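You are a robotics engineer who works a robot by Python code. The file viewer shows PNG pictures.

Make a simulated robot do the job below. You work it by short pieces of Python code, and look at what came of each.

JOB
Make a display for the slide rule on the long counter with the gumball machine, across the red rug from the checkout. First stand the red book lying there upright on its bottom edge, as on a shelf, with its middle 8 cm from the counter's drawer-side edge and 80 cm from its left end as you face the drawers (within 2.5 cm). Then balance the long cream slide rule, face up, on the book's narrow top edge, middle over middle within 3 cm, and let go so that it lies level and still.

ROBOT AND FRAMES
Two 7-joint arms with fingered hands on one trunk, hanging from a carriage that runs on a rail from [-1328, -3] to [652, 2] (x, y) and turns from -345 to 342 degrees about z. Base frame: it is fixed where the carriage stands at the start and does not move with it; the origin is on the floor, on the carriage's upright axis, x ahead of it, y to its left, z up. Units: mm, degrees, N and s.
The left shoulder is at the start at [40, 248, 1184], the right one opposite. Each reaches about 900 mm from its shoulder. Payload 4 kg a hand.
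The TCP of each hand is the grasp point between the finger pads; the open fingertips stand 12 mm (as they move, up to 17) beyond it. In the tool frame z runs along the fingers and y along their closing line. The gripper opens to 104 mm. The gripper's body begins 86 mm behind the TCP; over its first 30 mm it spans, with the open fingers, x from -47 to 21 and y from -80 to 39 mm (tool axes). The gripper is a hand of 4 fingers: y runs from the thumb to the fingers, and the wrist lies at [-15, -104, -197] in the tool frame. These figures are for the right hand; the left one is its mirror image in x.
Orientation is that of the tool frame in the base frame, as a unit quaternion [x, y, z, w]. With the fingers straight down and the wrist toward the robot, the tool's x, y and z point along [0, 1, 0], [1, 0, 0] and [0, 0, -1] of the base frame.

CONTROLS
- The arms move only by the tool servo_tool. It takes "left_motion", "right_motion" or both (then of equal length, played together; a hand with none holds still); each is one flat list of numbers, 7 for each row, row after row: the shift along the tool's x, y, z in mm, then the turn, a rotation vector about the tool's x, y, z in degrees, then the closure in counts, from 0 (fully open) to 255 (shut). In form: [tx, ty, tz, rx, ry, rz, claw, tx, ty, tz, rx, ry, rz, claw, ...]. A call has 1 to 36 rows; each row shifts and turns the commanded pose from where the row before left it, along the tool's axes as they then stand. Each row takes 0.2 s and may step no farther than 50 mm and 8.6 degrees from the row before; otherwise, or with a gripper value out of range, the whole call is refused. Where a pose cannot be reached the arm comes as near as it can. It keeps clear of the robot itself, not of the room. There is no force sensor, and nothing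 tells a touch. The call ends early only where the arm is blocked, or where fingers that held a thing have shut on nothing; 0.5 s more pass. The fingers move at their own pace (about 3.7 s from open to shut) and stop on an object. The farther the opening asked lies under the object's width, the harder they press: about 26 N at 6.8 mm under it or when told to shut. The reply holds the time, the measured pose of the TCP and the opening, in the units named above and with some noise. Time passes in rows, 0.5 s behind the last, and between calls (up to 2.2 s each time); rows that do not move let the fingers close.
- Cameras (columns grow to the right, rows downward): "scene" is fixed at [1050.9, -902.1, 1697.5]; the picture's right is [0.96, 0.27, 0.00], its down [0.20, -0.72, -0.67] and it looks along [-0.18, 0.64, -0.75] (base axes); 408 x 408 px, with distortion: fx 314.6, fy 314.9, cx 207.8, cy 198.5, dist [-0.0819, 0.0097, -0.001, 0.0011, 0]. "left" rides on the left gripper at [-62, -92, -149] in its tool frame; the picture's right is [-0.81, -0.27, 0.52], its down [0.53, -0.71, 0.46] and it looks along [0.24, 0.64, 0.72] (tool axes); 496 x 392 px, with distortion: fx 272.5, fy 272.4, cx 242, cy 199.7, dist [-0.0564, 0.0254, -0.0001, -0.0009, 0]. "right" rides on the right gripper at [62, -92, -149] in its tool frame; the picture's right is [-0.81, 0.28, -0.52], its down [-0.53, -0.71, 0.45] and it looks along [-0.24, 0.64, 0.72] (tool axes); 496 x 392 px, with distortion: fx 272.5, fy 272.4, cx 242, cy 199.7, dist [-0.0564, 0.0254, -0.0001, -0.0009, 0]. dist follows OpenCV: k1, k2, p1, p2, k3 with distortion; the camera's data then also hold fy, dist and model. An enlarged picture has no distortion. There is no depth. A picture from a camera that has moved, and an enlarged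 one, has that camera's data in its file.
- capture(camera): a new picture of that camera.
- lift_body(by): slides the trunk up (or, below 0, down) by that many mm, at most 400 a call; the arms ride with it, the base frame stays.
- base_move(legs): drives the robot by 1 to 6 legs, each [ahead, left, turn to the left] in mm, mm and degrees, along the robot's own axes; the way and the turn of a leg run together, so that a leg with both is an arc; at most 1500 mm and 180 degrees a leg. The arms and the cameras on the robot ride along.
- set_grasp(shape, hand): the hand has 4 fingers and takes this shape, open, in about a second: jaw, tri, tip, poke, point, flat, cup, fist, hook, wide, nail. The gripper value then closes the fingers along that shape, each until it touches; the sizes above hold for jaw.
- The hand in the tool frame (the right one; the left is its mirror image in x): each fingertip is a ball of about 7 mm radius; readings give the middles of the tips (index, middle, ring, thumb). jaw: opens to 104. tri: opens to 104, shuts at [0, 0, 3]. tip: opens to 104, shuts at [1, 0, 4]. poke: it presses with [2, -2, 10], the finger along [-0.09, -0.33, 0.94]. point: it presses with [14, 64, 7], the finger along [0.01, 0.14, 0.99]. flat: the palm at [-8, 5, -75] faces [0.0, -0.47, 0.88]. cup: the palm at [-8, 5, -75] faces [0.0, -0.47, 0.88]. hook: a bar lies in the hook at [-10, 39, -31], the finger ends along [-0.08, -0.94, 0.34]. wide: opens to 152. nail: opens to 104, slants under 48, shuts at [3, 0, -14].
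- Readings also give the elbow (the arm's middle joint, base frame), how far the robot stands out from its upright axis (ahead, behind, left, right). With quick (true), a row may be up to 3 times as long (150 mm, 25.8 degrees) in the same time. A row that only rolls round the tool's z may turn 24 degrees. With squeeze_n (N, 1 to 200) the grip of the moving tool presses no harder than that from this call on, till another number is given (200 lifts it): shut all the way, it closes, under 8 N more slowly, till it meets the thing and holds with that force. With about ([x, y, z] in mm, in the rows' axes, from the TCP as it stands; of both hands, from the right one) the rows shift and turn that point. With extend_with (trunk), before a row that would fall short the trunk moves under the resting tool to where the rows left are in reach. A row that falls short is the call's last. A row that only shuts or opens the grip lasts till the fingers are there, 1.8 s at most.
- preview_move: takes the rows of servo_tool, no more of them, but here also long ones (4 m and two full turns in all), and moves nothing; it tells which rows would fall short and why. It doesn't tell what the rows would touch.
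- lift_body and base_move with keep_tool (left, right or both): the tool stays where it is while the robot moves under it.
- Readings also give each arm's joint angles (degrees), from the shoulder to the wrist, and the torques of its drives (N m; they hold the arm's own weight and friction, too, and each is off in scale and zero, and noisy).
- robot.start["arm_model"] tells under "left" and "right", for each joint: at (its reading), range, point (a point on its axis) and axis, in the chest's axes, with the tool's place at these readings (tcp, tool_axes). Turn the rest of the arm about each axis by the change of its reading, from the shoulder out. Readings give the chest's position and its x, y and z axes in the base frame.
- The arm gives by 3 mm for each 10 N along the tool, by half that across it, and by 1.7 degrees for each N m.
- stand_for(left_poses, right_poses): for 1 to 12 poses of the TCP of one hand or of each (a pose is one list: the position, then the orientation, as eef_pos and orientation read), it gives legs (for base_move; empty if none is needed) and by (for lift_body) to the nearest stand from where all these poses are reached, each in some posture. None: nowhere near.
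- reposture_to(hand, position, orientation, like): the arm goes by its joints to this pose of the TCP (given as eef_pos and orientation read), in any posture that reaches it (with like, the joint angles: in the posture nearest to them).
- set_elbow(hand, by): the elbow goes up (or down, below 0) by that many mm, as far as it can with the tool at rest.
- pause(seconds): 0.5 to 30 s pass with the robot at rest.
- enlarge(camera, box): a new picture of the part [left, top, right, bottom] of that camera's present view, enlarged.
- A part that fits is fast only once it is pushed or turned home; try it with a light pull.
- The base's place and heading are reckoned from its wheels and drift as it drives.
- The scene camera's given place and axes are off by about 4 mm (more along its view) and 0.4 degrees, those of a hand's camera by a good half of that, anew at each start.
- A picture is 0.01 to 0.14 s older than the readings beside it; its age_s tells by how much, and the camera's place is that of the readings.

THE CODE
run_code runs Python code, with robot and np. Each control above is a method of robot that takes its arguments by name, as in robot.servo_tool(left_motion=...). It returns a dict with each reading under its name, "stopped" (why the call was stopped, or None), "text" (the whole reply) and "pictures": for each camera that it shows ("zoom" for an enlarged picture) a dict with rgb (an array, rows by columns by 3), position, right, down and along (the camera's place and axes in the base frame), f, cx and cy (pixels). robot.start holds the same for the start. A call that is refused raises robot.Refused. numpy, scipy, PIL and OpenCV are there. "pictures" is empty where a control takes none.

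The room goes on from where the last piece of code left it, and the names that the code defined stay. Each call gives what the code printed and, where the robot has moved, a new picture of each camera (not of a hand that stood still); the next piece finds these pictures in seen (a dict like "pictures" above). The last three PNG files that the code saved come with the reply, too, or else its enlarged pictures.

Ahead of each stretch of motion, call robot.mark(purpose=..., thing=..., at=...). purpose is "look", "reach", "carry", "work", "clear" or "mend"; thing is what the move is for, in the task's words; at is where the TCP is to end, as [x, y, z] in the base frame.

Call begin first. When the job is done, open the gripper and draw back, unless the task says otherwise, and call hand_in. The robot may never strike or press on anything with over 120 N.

Request:
begin()

```text
The code runs in /workdir/runs/start0.
time: 0.0
left_eef_pos: [538.5, 377.6, 1127.4]
left_orientation: [0.707, 0.707, 0.0, 0.0]
left_finger_gap: 103.6
left_shape: jaw
left_fingertips: [[-6.4, 57.9, 3.3], [11.1, 59.2, 4.4], [27.7, 59.3, -0.4], [0.1, -59.5, 2.2]]
left_joint angles: [51.8, 58.7, -18.0, 109.0, 61.0, -98.7, 25.8]
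left_joint torques: [13.33, 6.75, 7.0, 0.85, -0.19, 0.81, 0.01]
left_elbow: [194.9, 520.6, 1098.3]
right_eef_pos: [627.1, -102.5, 1160.8]
right_orientation: [0.707, 0.707, 0.001, 0.001]
right_finger_gap: 103.9
right_shape: jaw
right_fingertips: [[5.8, 58.3, 3.3], [-11.2, 58.7, 4.3], [-27.2, 58.7, -0.4], [-0.6, -58.8, 2.0]]
right_joint angles: [98.6, 30.5, -75.0, 87.9, -114.2, 88.9, -125.6]
right_joint torques: [19.52, -0.76, 8.6, -1.59, -0.6, -0.38, 0.15]
right_elbow: [330.9, -387.5, 1236.0]
trunk travel left (down, up): [-386.0, 377.0]
robot x, y, heading: [-1.5, -2.7, -0.2]
stands out: [704.0, 94.0, 602.0, 464.0]
chest position: [0.7, -0.2, 1183.5]
chest axes: [[1.0, 0.0, 0.0], [0.0, 1.0, 0.0], [0.0, 0.0, 1.0]]
at 0 s; pictures: scene, right, left
```

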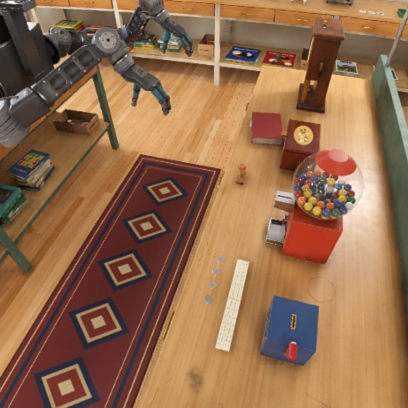

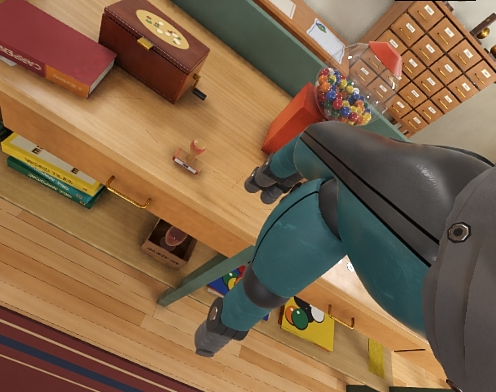

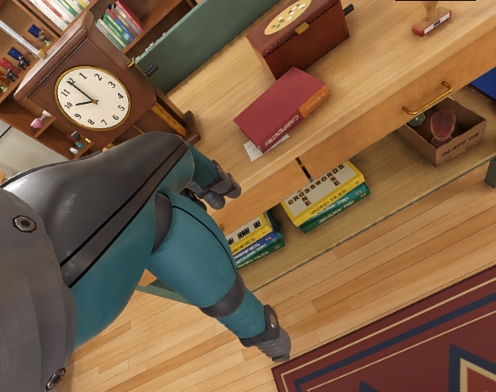

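```python
import numpy as np, cv2
from PIL import Image
print(robot.start.keys())
print(robot.start['arm_model'])
for k,p in robot.start['pictures'].items():
    print(k,{a:b for a,b in p.items() if a!='rgb'})
def save(p,name,s=1):
    im=Image.fromarray(p['rgb'])
    if s!=1: im=im.resize((int(im.width*s),int(im.height*s)),Image.LANCZOS)
    im.save(name)
save(robot.start['pictures']['scene'],'s.png',2.5)
save(robot.start['pictures']['left'],'l.png',2)
save(robot.start['pictures']['right'],'r.png',2)
```

```text
dict_keys(['stopped', 'text', 'time', 'left_eef_pos', 'left_orientation', 'left_finger_gap', 'left_shape', 'left_fingertips', 'left_joint angles', 'left_joint torques', 'left_elbow', 'right_eef_pos', 'right_orientation', 'right_finger_gap', 'right_shape', 'right_fingertips', 'right_joint angles', 'right_joint torques', 'right_elbow', 'trunk travel left (down, up)', 'robot x, y, heading', 'stands out', 'chest position', 'chest axes', 'pictures', 'arm_model'])
{'left': {'at': [51.84, 58.67, -18.02, 108.96, 60.99, -98.75, 25.78], 'range': [[-66.0, 170.0], [-23.0, 147.0], [-147.0, 147.0], [2.0, 144.0], [-164.0, 164.0], [-115.0, 115.0], [-172.0, 172.0]], 'point': [[40.0, 176.5, 0.0], [40.0, 248.3, 0.0], [79.8, 331.4, -31.3], [197.1, 520.5, -86.2], [286.6, 495.4, -15.8], [434.7, 392.7, 141.3], [467.8, 392.7, 97.3]], 'axis': [[0.0, -1.0, 0.0], [0.6178, 0.0, 0.7863], [-0.4089, -0.8542, 0.3213], [0.4476, -0.4945, -0.745], [-0.6193, 0.4296, -0.6572], [-0.347, -0.9006, -0.2617], [-0.602, -0.0001, 0.7985]], 'slides': [False, False, False, False, False, False, False], 'tcp': [539.1, 377.7, -56.0], 'tool_axes': [[-0.0003, 1.0, -0.0001], [1.0, 0.0003, 0.0002], [0.0002, -0.0001, -1.0]]}, 'right': {'at': [98.64, 30.45, -74.95, 87.9, -114.21, 88.9, -125.58], 'range': [[-66.0, 170.0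], [-23.0, 147.0], [-147.0, 147.0], [2.0, 144.0], [-164.0, 164.0], [-115.0, 115.0], [-172.0, 172.0]], 'point': [[40.0, -176.5, 0.0], [40.0, -248.3, 0.0], [122.9, -297.6, 12.6], [330.2, -387.1, 52.2], [409.4, -312.2, 93.4], [523.2, -117.7, 173.4], [556.3, -117.8, 129.6]], 'axis': [[0.0, -1.0, 0.0], [0.1502, 0.0, -0.9887], [0.8523, -0.5068, 0.1295], [-0.2751, -0.2238, 0.935], [0.4759, 0.8133, 0.3347], [-0.649, 0.5816, -0.4904], [0.6026, -0.0005, -0.7981]], 'slides': [False, False, False, False, False, False, False], 'tcp': [627.8, -102.9, -23.7], 'tool_axes': [[0.0, 1.0, -0.0006], [1.0, 0.0, 0.001], [0.001, -0.0006, -1.0]]}}
scene {'position': array([1050.9, -902.1, 1697.5]), 'right': array([0.9625, 0.2714, 0.    ]), 'down': array([ 0.2025, -0.7181, -0.6659]), 'along': array([-0.1807,  0.6409, -0.7461]), 'f': 314.6, 'cx': 207.8, 'cy': 198.5, 'fy': 314.9, 'dist': array([-0.0819,  0.0097, -0.001 ,  0.0011,  0.    ]), 'model': 'radial', 'age_s': 0.056}
right {'position': array([ 536. ,  -40.4, 1308.4]), 'right': array([ 0.2742, -0.8107,  0.5172]), 'down': array([-0.7125, -0.5324, -0.4569]), 'along': array([ 0.6458, -0.2433, -0.7237]), 'f': 272.5, 'cx': 242.0, 'cy': 199.7, 'fy': 272.4, 'dist': array([-0.0564,  0.0254, -0.0001, -0.0009,  0.    ]), 'model': 'radial', 'age_s': 0.045}
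left {'position': array([ 447.5,  316. , 1278.5]), 'right': array([-0.2743, -0.8107, -0.5172]), 'down': array([-0.7134,  0.5322, -0.4559]), 'along': array([ 0.6448,  0.244 , -0.7244]), 'f': 272.5, 'cx': 242.0, 'cy': 199.7, 'fy': 272.4, 'dist': array([-0.0564,  0.0254, -0.0001, -0.0009,  0.    ]), 'model': 'radial', 'age_s': 0.053}
at 0 s; pictures: s.png, l.png, r.png
```

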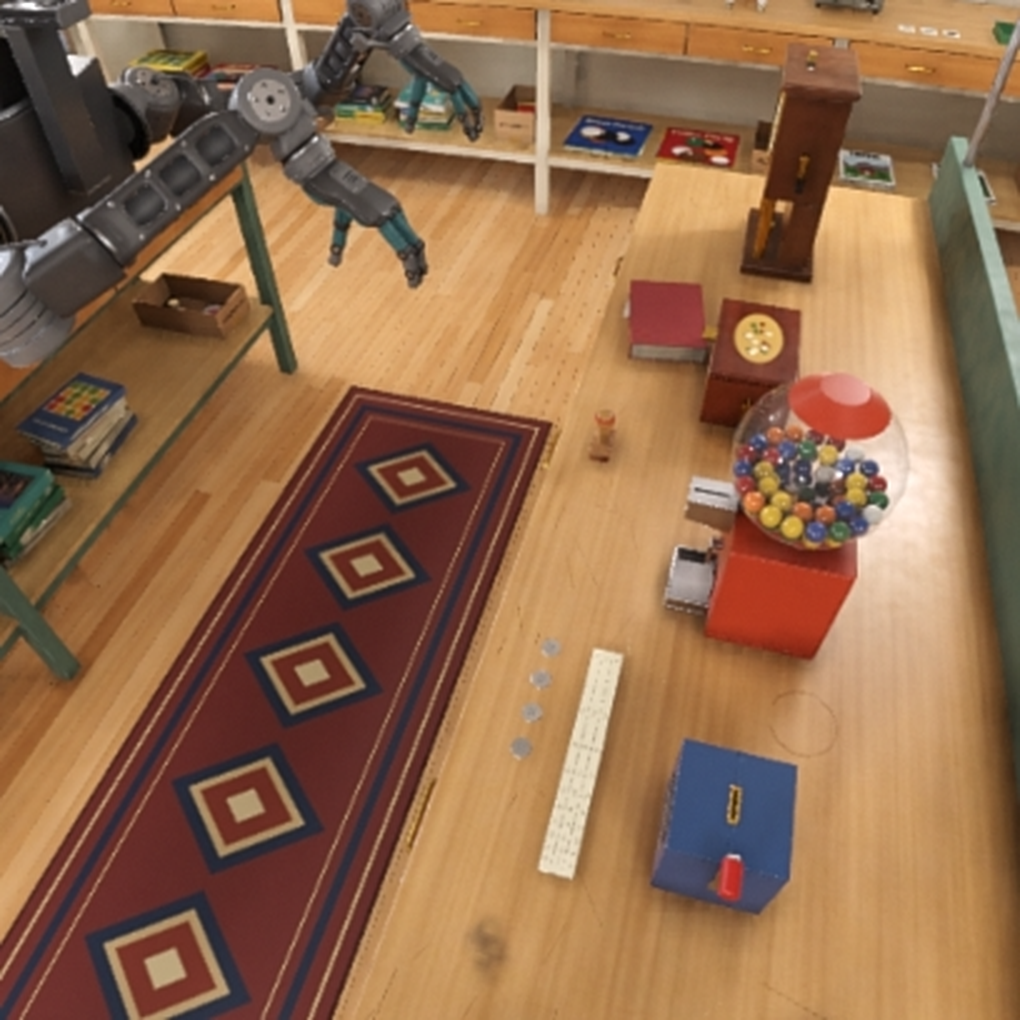

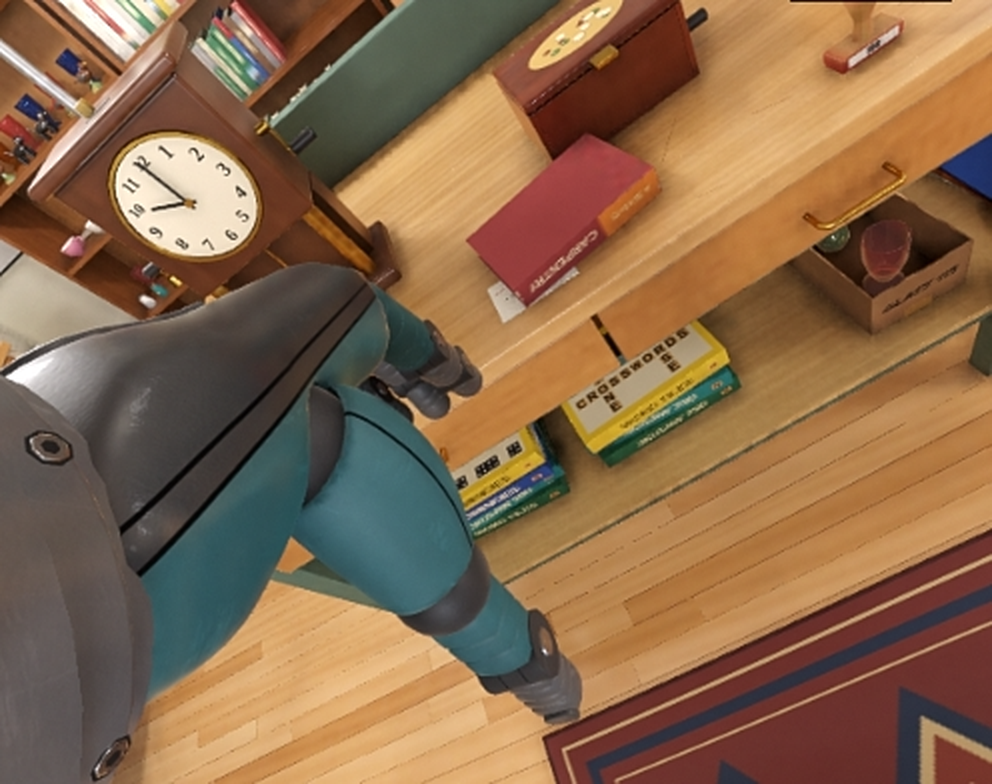

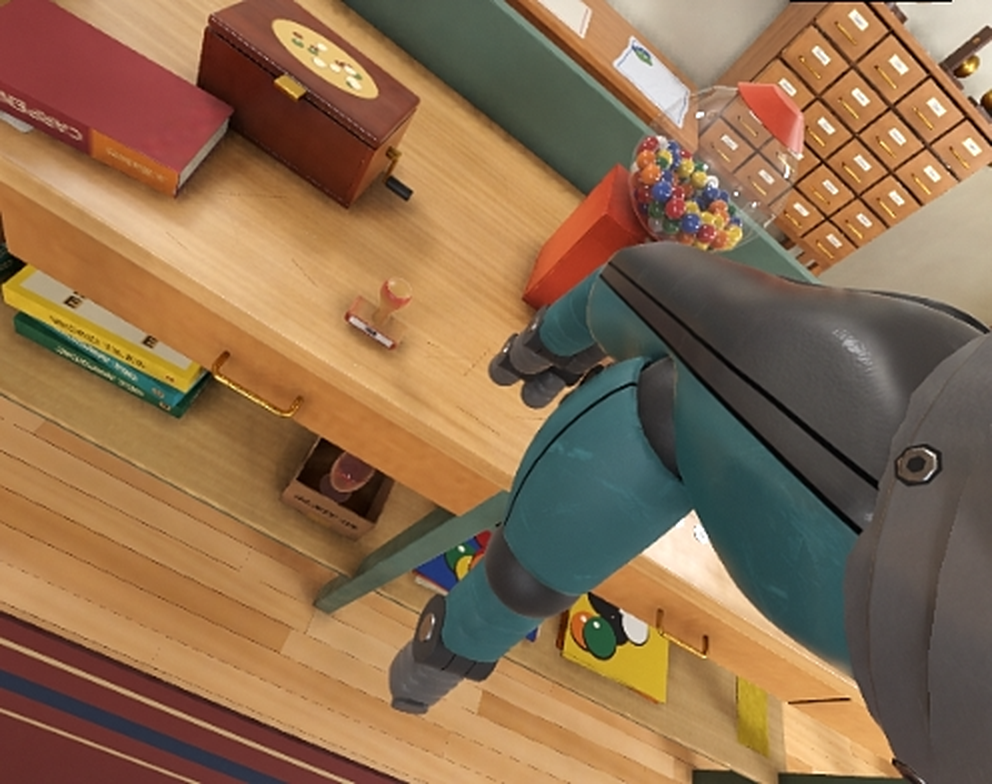

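```python
def zoom(cam,box,name=None):
    r=robot.enlarge(camera=cam,box=box)
    p=r['pictures']['zoom']
    if name: save(p,name)
    return p
zs=zoom('scene',[235,95,305,165],'zs.png')
zl=zoom('left',[225,55,345,175],'zl.png')
zr=zoom('right',[0,0,130,110],'zr.png')
for z in (zs,zl,zr): print(z['rgb'].shape,{a:b for a,b in z.items() if a!='rgb'})
```

```text
(408, 408, 3) {'position': array([1050.9, -902.1, 1697.5]), 'right': array([0.9625, 0.2714, 0.    ]), 'down': array([ 0.2025, -0.7181, -0.6659]), 'along': array([-0.1807,  0.6409, -0.7461]), 'f': 1795.1, 'cx': -155.3, 'cy': 598.9, 'age_s': 0.056}
(388, 496, 3) {'position': array([ 447.5,  316. , 1278.5]), 'right': array([-0.2743, -0.8107, -0.5172]), 'down': array([-0.7134,  0.5322, -0.4559]), 'along': array([ 0.6448,  0.244 , -0.7244]), 'f': 859.2, 'cx': 109.0, 'cy': 465.9, 'age_s': 0.053}
(388, 496, 3) {'position': array([ 536. ,  -40.4, 1308.4]), 'right': array([ 0.2742, -0.8107,  0.5172]), 'down': array([-0.7125, -0.5324, -0.4569]), 'along': array([ 0.6458, -0.2433, -0.7237]), 'f': 919.8, 'cx': 859.7, 'cy': 694.7, 'age_s': 0.045}
at 0 s; pictures: zs.png, zl.png, zr.png
```

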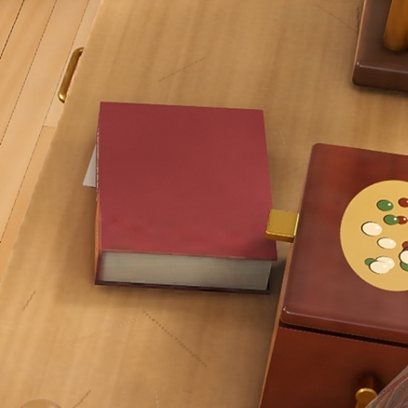

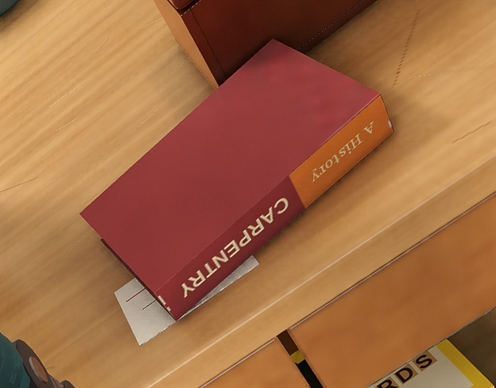

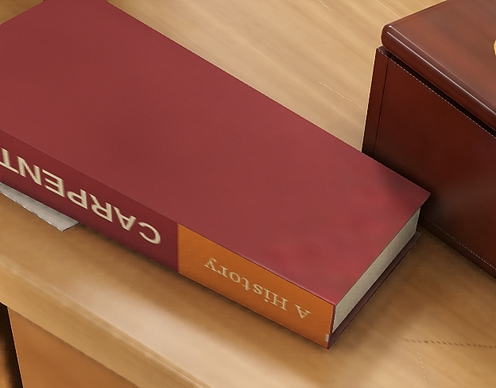

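```python
z1=zoom('left',[238,122,298,168]); save(z1,'z1.png',2)
z2=zoom('left',[285,70,345,125]); save(z2,'z2.png',2)
z3=zoom('scene',[190,250,300,360]); save(z3,'z3.png',2)
```

```text
at 0 s; pictures: z1.png, z2.png, z3.png
```

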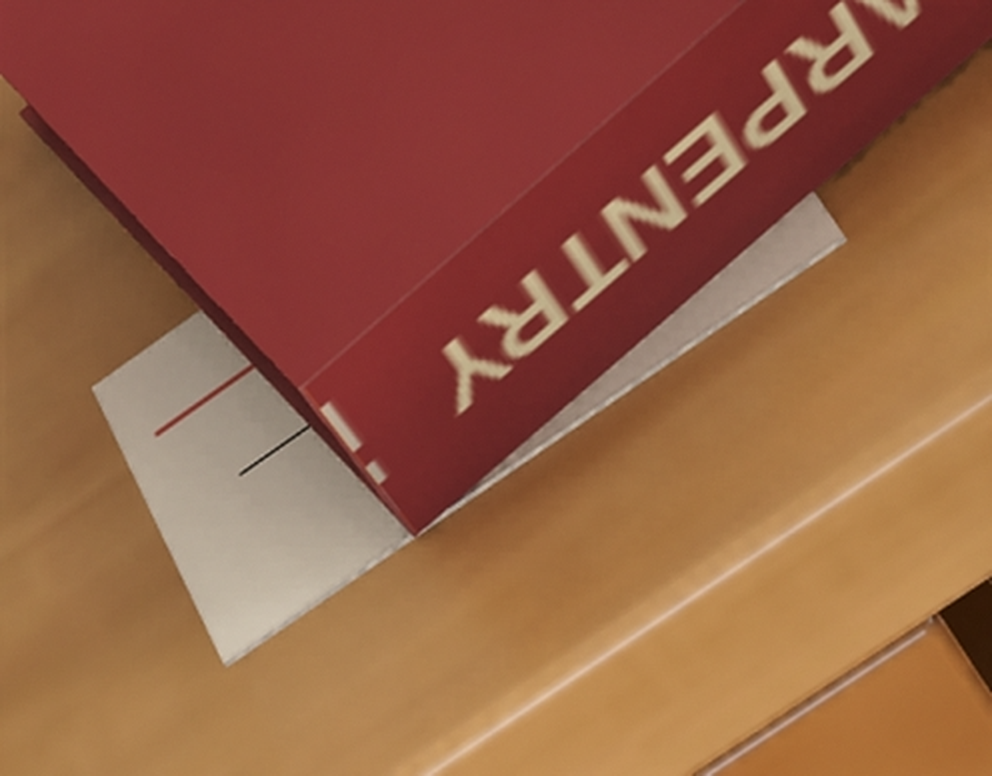

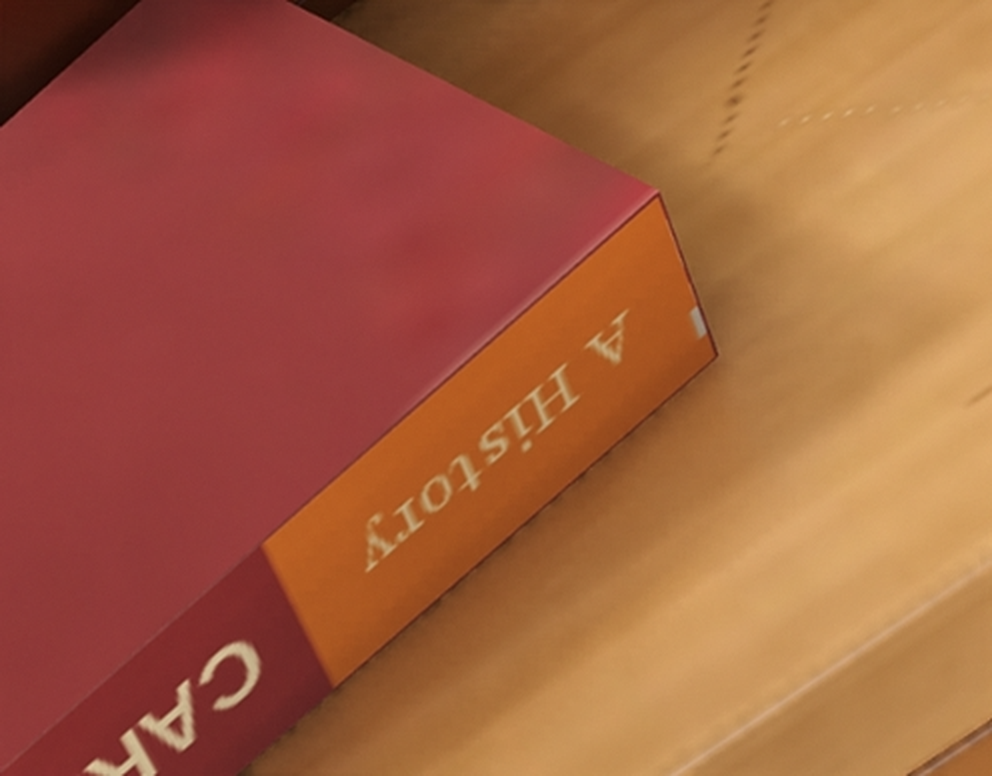

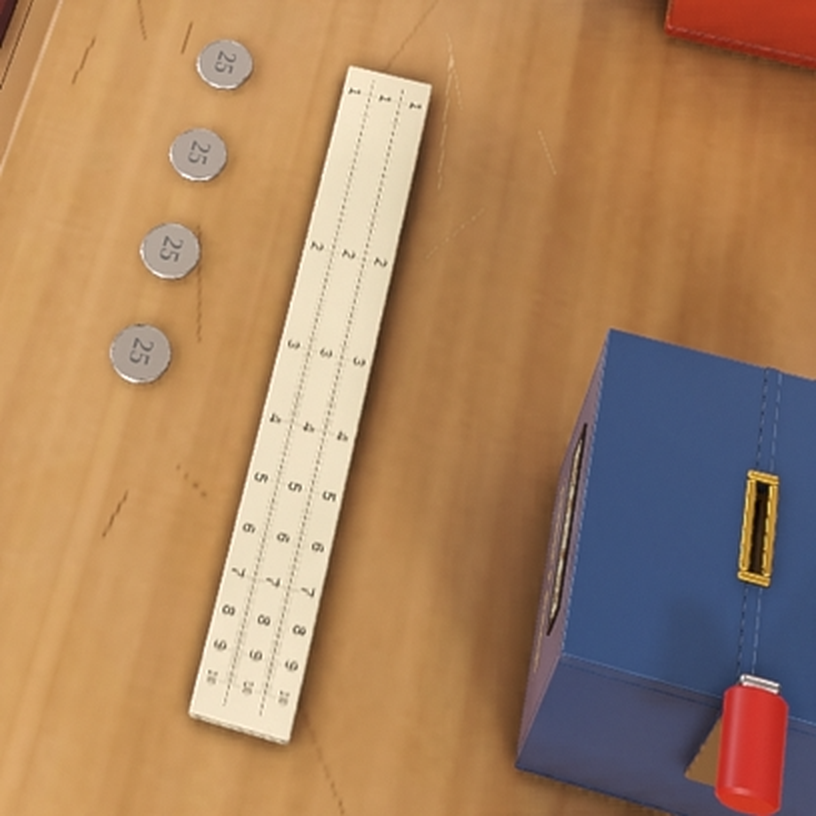

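```python
def ray(p,u,v):
    fx=p['f']; fy=p.get('fy',fx)
    if 'dist' in p:
        K=np.array([[fx,0,p['cx']],[0,fy,p['cy']],[0,0,1]])
        x,y=cv2.undistortPoints(np.array([[[u,v]]],float),K,np.array(p['dist']))[0,0]
    else: x,y=(u-p['cx'])/fx,(v-p['cy'])/fy
    d=np.array(p['along'])+x*np.array(p['right'])+y*np.array(p['down'])
    return np.array(p['position'],float),d/np.linalg.norm(d)
def tri(*obs):
    A=np.zeros((3,3));b=np.zeros(3);rs=[ray(*o) for o in obs]
    for o,d in rs:
        M=np.eye(3)-np.outer(d,d);A+=M;b+=M@o
    X=np.linalg.solve(A,b)
    return X.round(1),[round(float(np.linalg.norm(np.cross(X-o,d))),1) for o,d in rs]
def onz(p,u,v,z):
    o,d=ray(p,u,v);return o+d*(z-o[2])/d[2]
def proj(p,X):
    X=np.atleast_2d(np.array(X,float))-p['position']
    x=X@p['right']/(X@p['along']);y=X@p['down']/(X@p['along'])
    if 'dist' in p:
        k1,k2,p1,p2,k3=p['dist'];r2=x*x+y*y;s=1+k1*r2+k2*r2*r2
        x,y=x*s+2*p1*x*y+p2*(r2+2*x*x),y*s+p1*(r2+2*y*y)+2*p2*x*y
    return np.c_[p['cx']+p['f']*x,p['cy']+p.get('fy',p['f'])*y]
np.set_printoptions(suppress=True,precision=3,linewidth=150)
print('top spine head',tri((zs,99,249),(zl,380.5,93.5),(zr,334,304)))
print('top fore head',tri((zs,277,260),(zl,274,39),(zr,431,193)))
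print('top spine foot',tri((zs,100.5,101.5),(zl,155,295)))
print('top fore foot',tri((zs,263,110),(zl,80,213.5)))
print('bot spine head',tri((zs,95,284),(zl,394,132),(zr,328,349)))
zc=zoom('scene',[240,50,310,120]); save(zc,'zc.png',2)
zc2=zoom('scene',[330,40,408,118]); save(zc2,'zc2.png',2)
zc3=zoom('scene',[195,140,275,220]); save(zc3,'zc3.png',2)
```

```text
top spine head (array([939.3, 181.5, 886.7]), [3.5, 3.1, 5.5])
top fore head (array([1067.1,  203.5,  887.2]), [3.6, 2.8, 5.4])
top spine foot (array([906.9, 372. , 883.9]), [0.9, 0.9])
top fore foot (array([1035.1,  393.4,  886.5]), [2.0, 2.0])
bot spine head (array([939.4, 182. , 853. ]), [2.8, 3.1, 4.8])
at 0 s; pictures: zc.png, zc2.png, zc3.png
```

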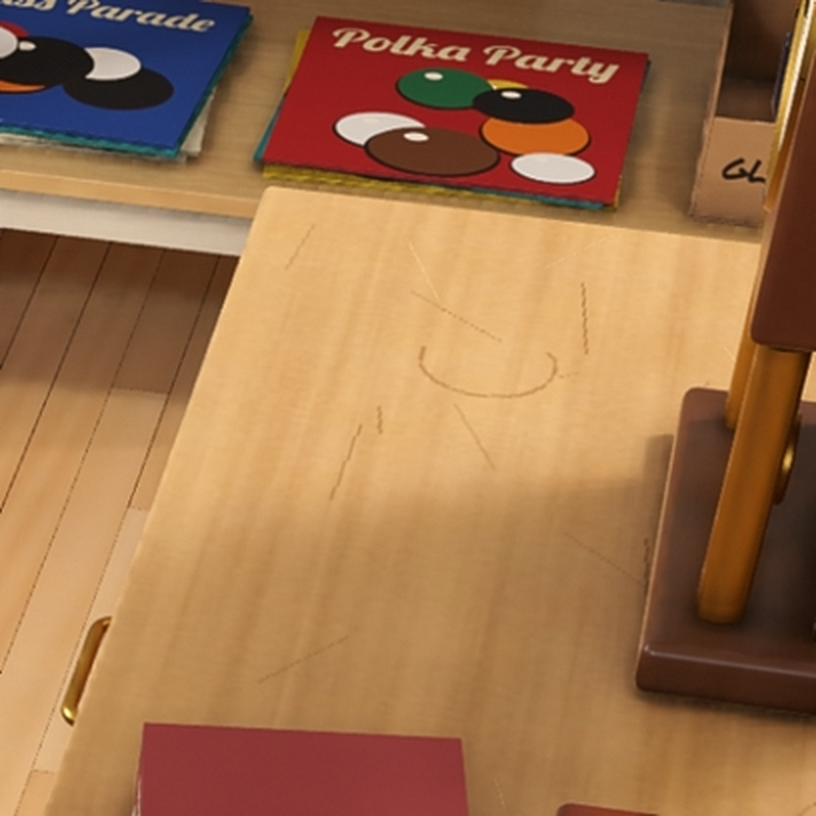

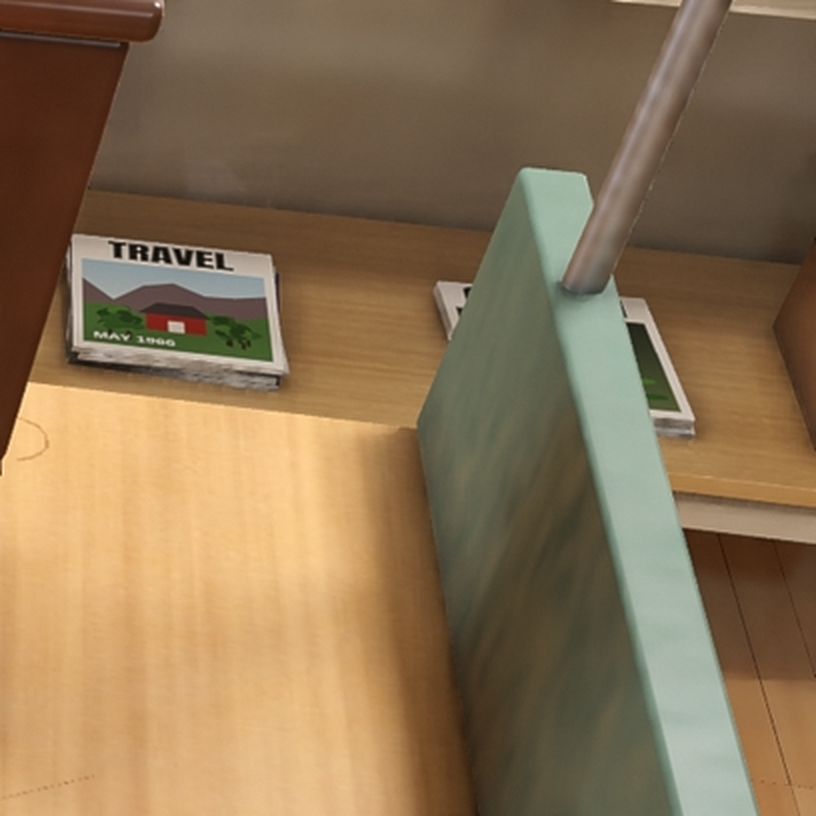

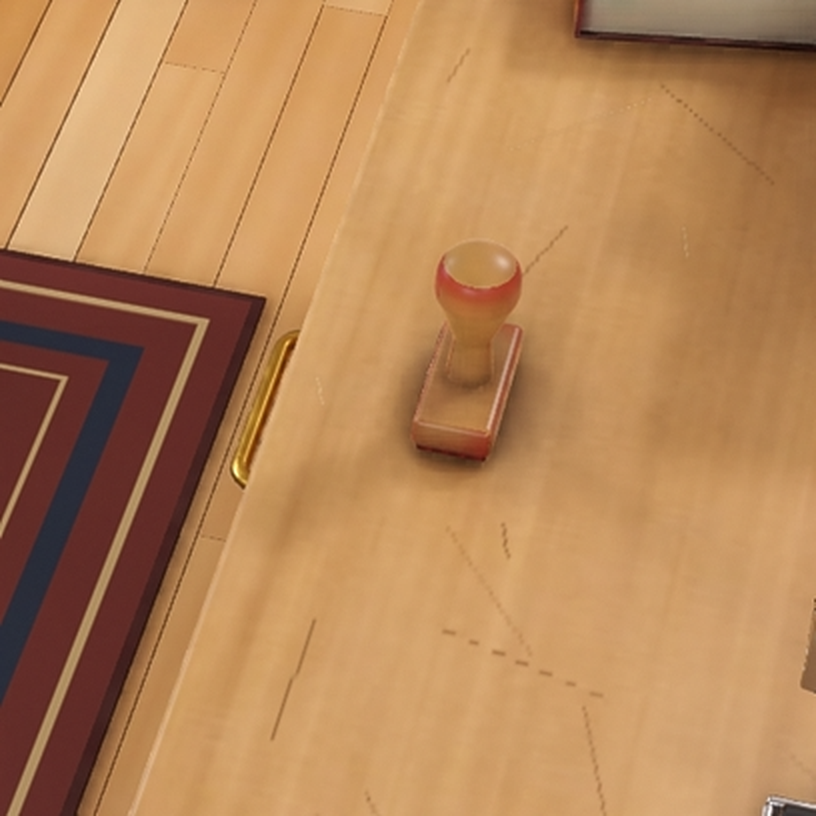

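```python
def h(u,v,s=2): return ((u+.5)/s-.5,(v+.5)/s-.5)
for Z in (850,853):
    print('Z',Z)
    print('corner',onz(zc,*h(266,185),Z),'end',onz(zc,*h(755,243),Z),onz(zc2,*h(30,381),Z),onz(zc2,*h(415,429),Z))
    print('edge',onz(zc,*h(110,618),Z),onz(zc3,*h(300,330),Z),onz(zc3,*h(245,487),Z),onz(zc3,*h(130,812),Z),onz(z3,*h(0,165),Z))
    print('stamp',onz(zc3,*h(415,452),Z),onz(zc3,*h(487,461),Z))
    print('rule',[onz(z3,*h(*q),Z+6) for q in [(350,66),(432,84),(290,739),(190,712)]])
    print('coins',[onz(z3,*h(*q),Z+2) for q in [(224,64),(140,353)]])
    print('bank',onz(z3,*h(517,767),Z))
S=robot.start['pictures']
def ortho(p,z,x0,x1,y0,y1,res=1.0):
    # image: right = -y, up = +x
    ys=np.arange(y1,y0,-res);xs=np.arange(x1,x0,-res)
    Y,X=np.meshgrid(ys,xs)
    P=np.c_[X.ravel(),Y.ravel(),np.full(X.size,z)]
    uv=proj(p,P).astype(np.float32)
    uv[((P-p['position'])@p['along'])<10]=-1
    return cv2.remap(p['rgb'],uv[:,0].reshape(X.shape),uv[:,1].reshape(X.shape),cv2.INTER_CUBIC)
ims=[ortho(S[k],852,750,1400,-800,1000,1.5) for k in ('scene','left','right')]
Image.fromarray(np.vstack(ims)).save('o.png')
```

```text
Z 850
corner [871.202 940.109 850.   ] end [1123.583  943.768  850.   ] [1276.344  947.318  850.   ] [1494.796  947.476  850.   ]
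edge [870.608 502.308 850.   ] [871.085 -23.893 850.   ] [ 871.466 -110.528  850.   ] [ 871.783 -267.176  850.   ] [ 871.784 -477.057  850.   ]
stamp [927.685 -76.025 850.   ] [954.313 -73.349 850.   ]
rule [array([1003.188, -394.505,  856.   ]), array([1038.738, -393.608,  856.   ]), array([1039.531, -663.69 ,  856.   ]), array([1003.613, -664.626,  856.   ])]
coins [array([ 950.366, -405.897,  852.   ]), array([ 950.584, -540.907,  852.   ])]
bank [1117.864 -649.335  850.   ]
Z 853
corner [871.838 933.588 853.   ] end [1123.326  937.234  853.   ] [1275.546  940.771  853.   ] [1493.225  940.929  853.   ]
edge [871.246 497.336 853.   ] [871.721 -27.002 853.   ] [ 872.101 -113.33   853.   ] [ 872.417 -269.424  853.   ] [ 872.418 -478.561  853.   ]
stamp [928.122 -78.949 853.   ] [954.655 -76.282 853.   ]
rule [array([1003.359, -396.314,  859.   ]), array([1038.782, -395.421,  859.   ]), array([1039.571, -664.54 ,  859.   ]), array([1003.782, -665.473,  859.   ])]
coins [array([ 950.723, -407.657,  855.   ]), array([ 950.94 , -542.189,  855.   ])]
bank [1117.627 -650.229  853.   ]
at 0 s; pictures: o.png
```

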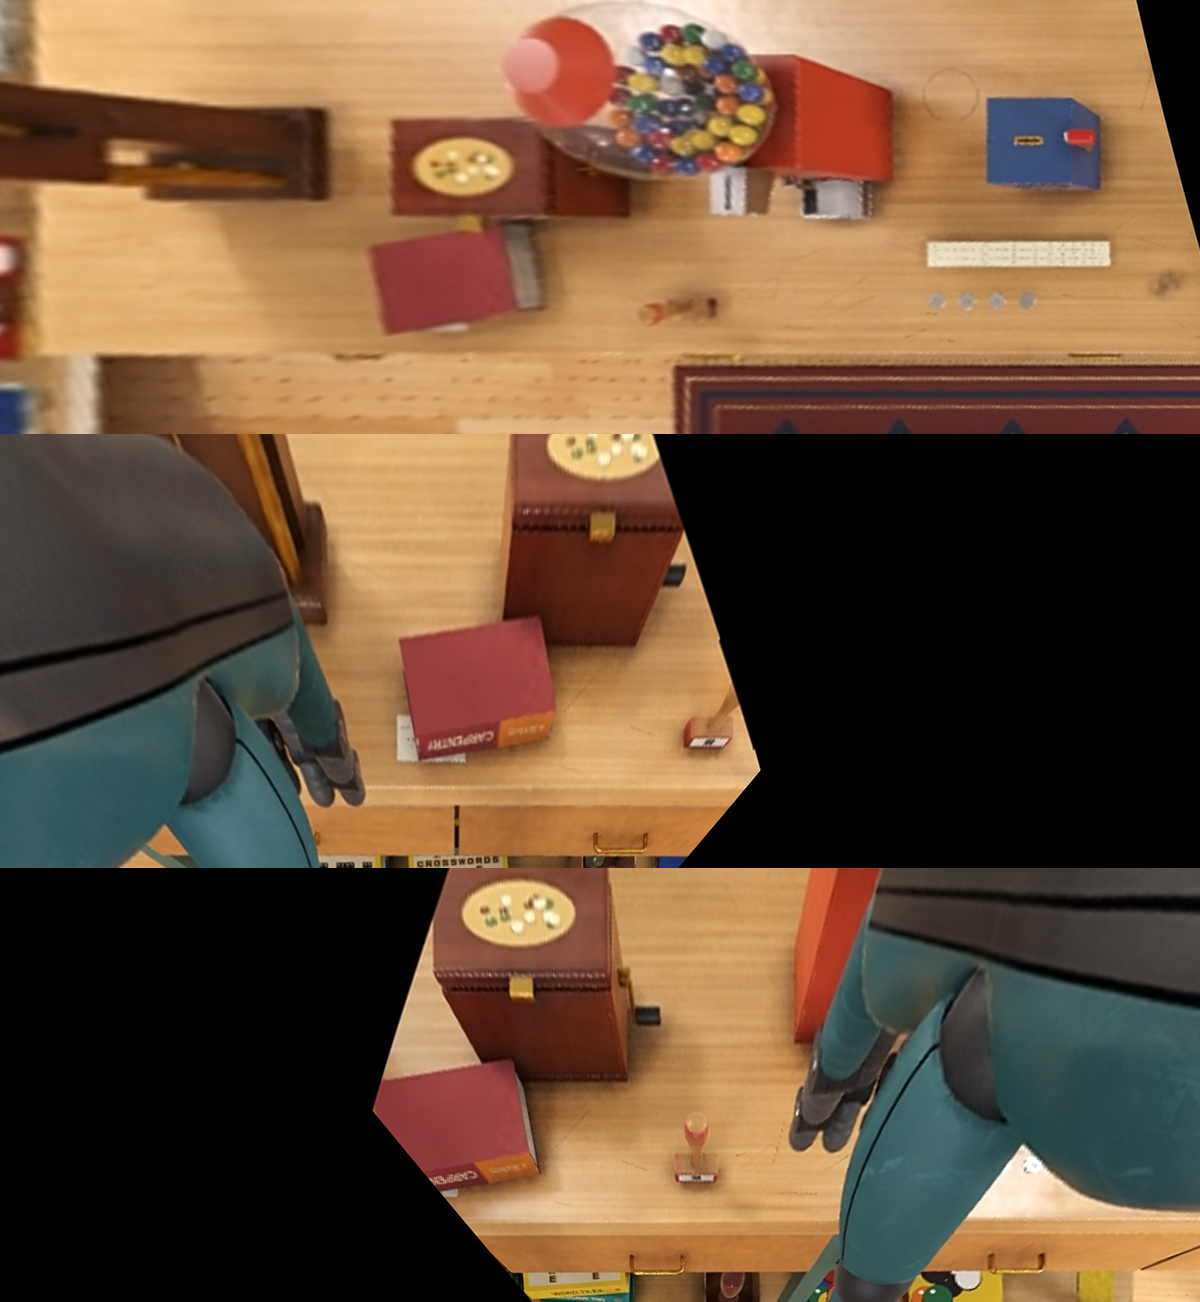

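```python
import time
def mosaic(cam,n=4,S_=4.0,region=None):
    W,H=(408,408) if cam=='scene' else (496,392)
    l0,t0,r0,b0=region or (0,0,W,H)
    tiles=[]
    for i in range(n):
        for j in range(n):
            w=(r0-l0)/n;hh=(b0-t0)/n
            box=[max(0,int(l0+i*w-4)),max(0,int(t0+j*hh-4)),min(W,int(l0+(i+1)*w+4)),min(H,int(t0+(j+1)*hh+4))]
            tiles.append(zoom(cam,box))
    f0=(314.6 if cam=='scene' else 272.5)*S_
    xs=[];ys=[]
    for t in tiles:
        hh,w=t['rgb'].shape[:2]
        xs+=[(0-t['cx'])/t['f'],(w-1-t['cx'])/t['f']];ys+=[(0-t['cy'])/t['f'],(hh-1-t['cy'])/t['f']]
    cx=-min(xs)*f0;cy=-min(ys)*f0;Wm=int((max(xs)-min(xs))*f0);Hm=int((max(ys)-min(ys))*f0)
    acc=np.zeros((Hm,Wm,3),np.float32);wt=np.zeros((Hm,Wm),np.float32)
    for t in tiles:
        s=f0/t['f'];M=np.array([[s,0,cx-s*t['cx']],[0,s,cy-s*t['cy']]])
        hh,w=t['rgb'].shape[:2]
        wy=np.minimum(np.arange(hh),np.arange(hh)[::-1]);wx=np.minimum(np.arange(w),np.arange(w)[::-1])
        ww=np.clip(np.minimum.outer(wy,wx)-1,0,20).astype(np.float32)
        w2=cv2.warpAffine(ww,M,(Wm,Hm))
        acc+=cv2.warpAffine(t['rgb'].astype(np.float32),M,(Wm,Hm),flags=cv2.INTER_CUBIC)*w2[...,None];wt+=w2
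    p={k:np.mean([t[k] for t in tiles],axis=0) for k in ('position','right','down','along')}
    p.update(rgb=np.clip(acc/np.maximum(wt,1e-6)[...,None],0,255).astype(np.uint8),f=f0,cx=cx,cy=cy)
    return p
t=time.time()
MS=mosaic('scene');ML=mosaic('left',3,3.0);MR=mosaic('right',3,3.0)
print(time.time()-t)
save(MS,'MS.png');save(ML,'ML.png');save(MR,'MR.png')
print(MS['rgb'].shape,ML['rgb'].shape)
```

```text
26.123120546340942
(1762, 1764, 3) (1213, 1547, 3)
at 0 s; pictures: MS.png, ML.png, MR.png
```

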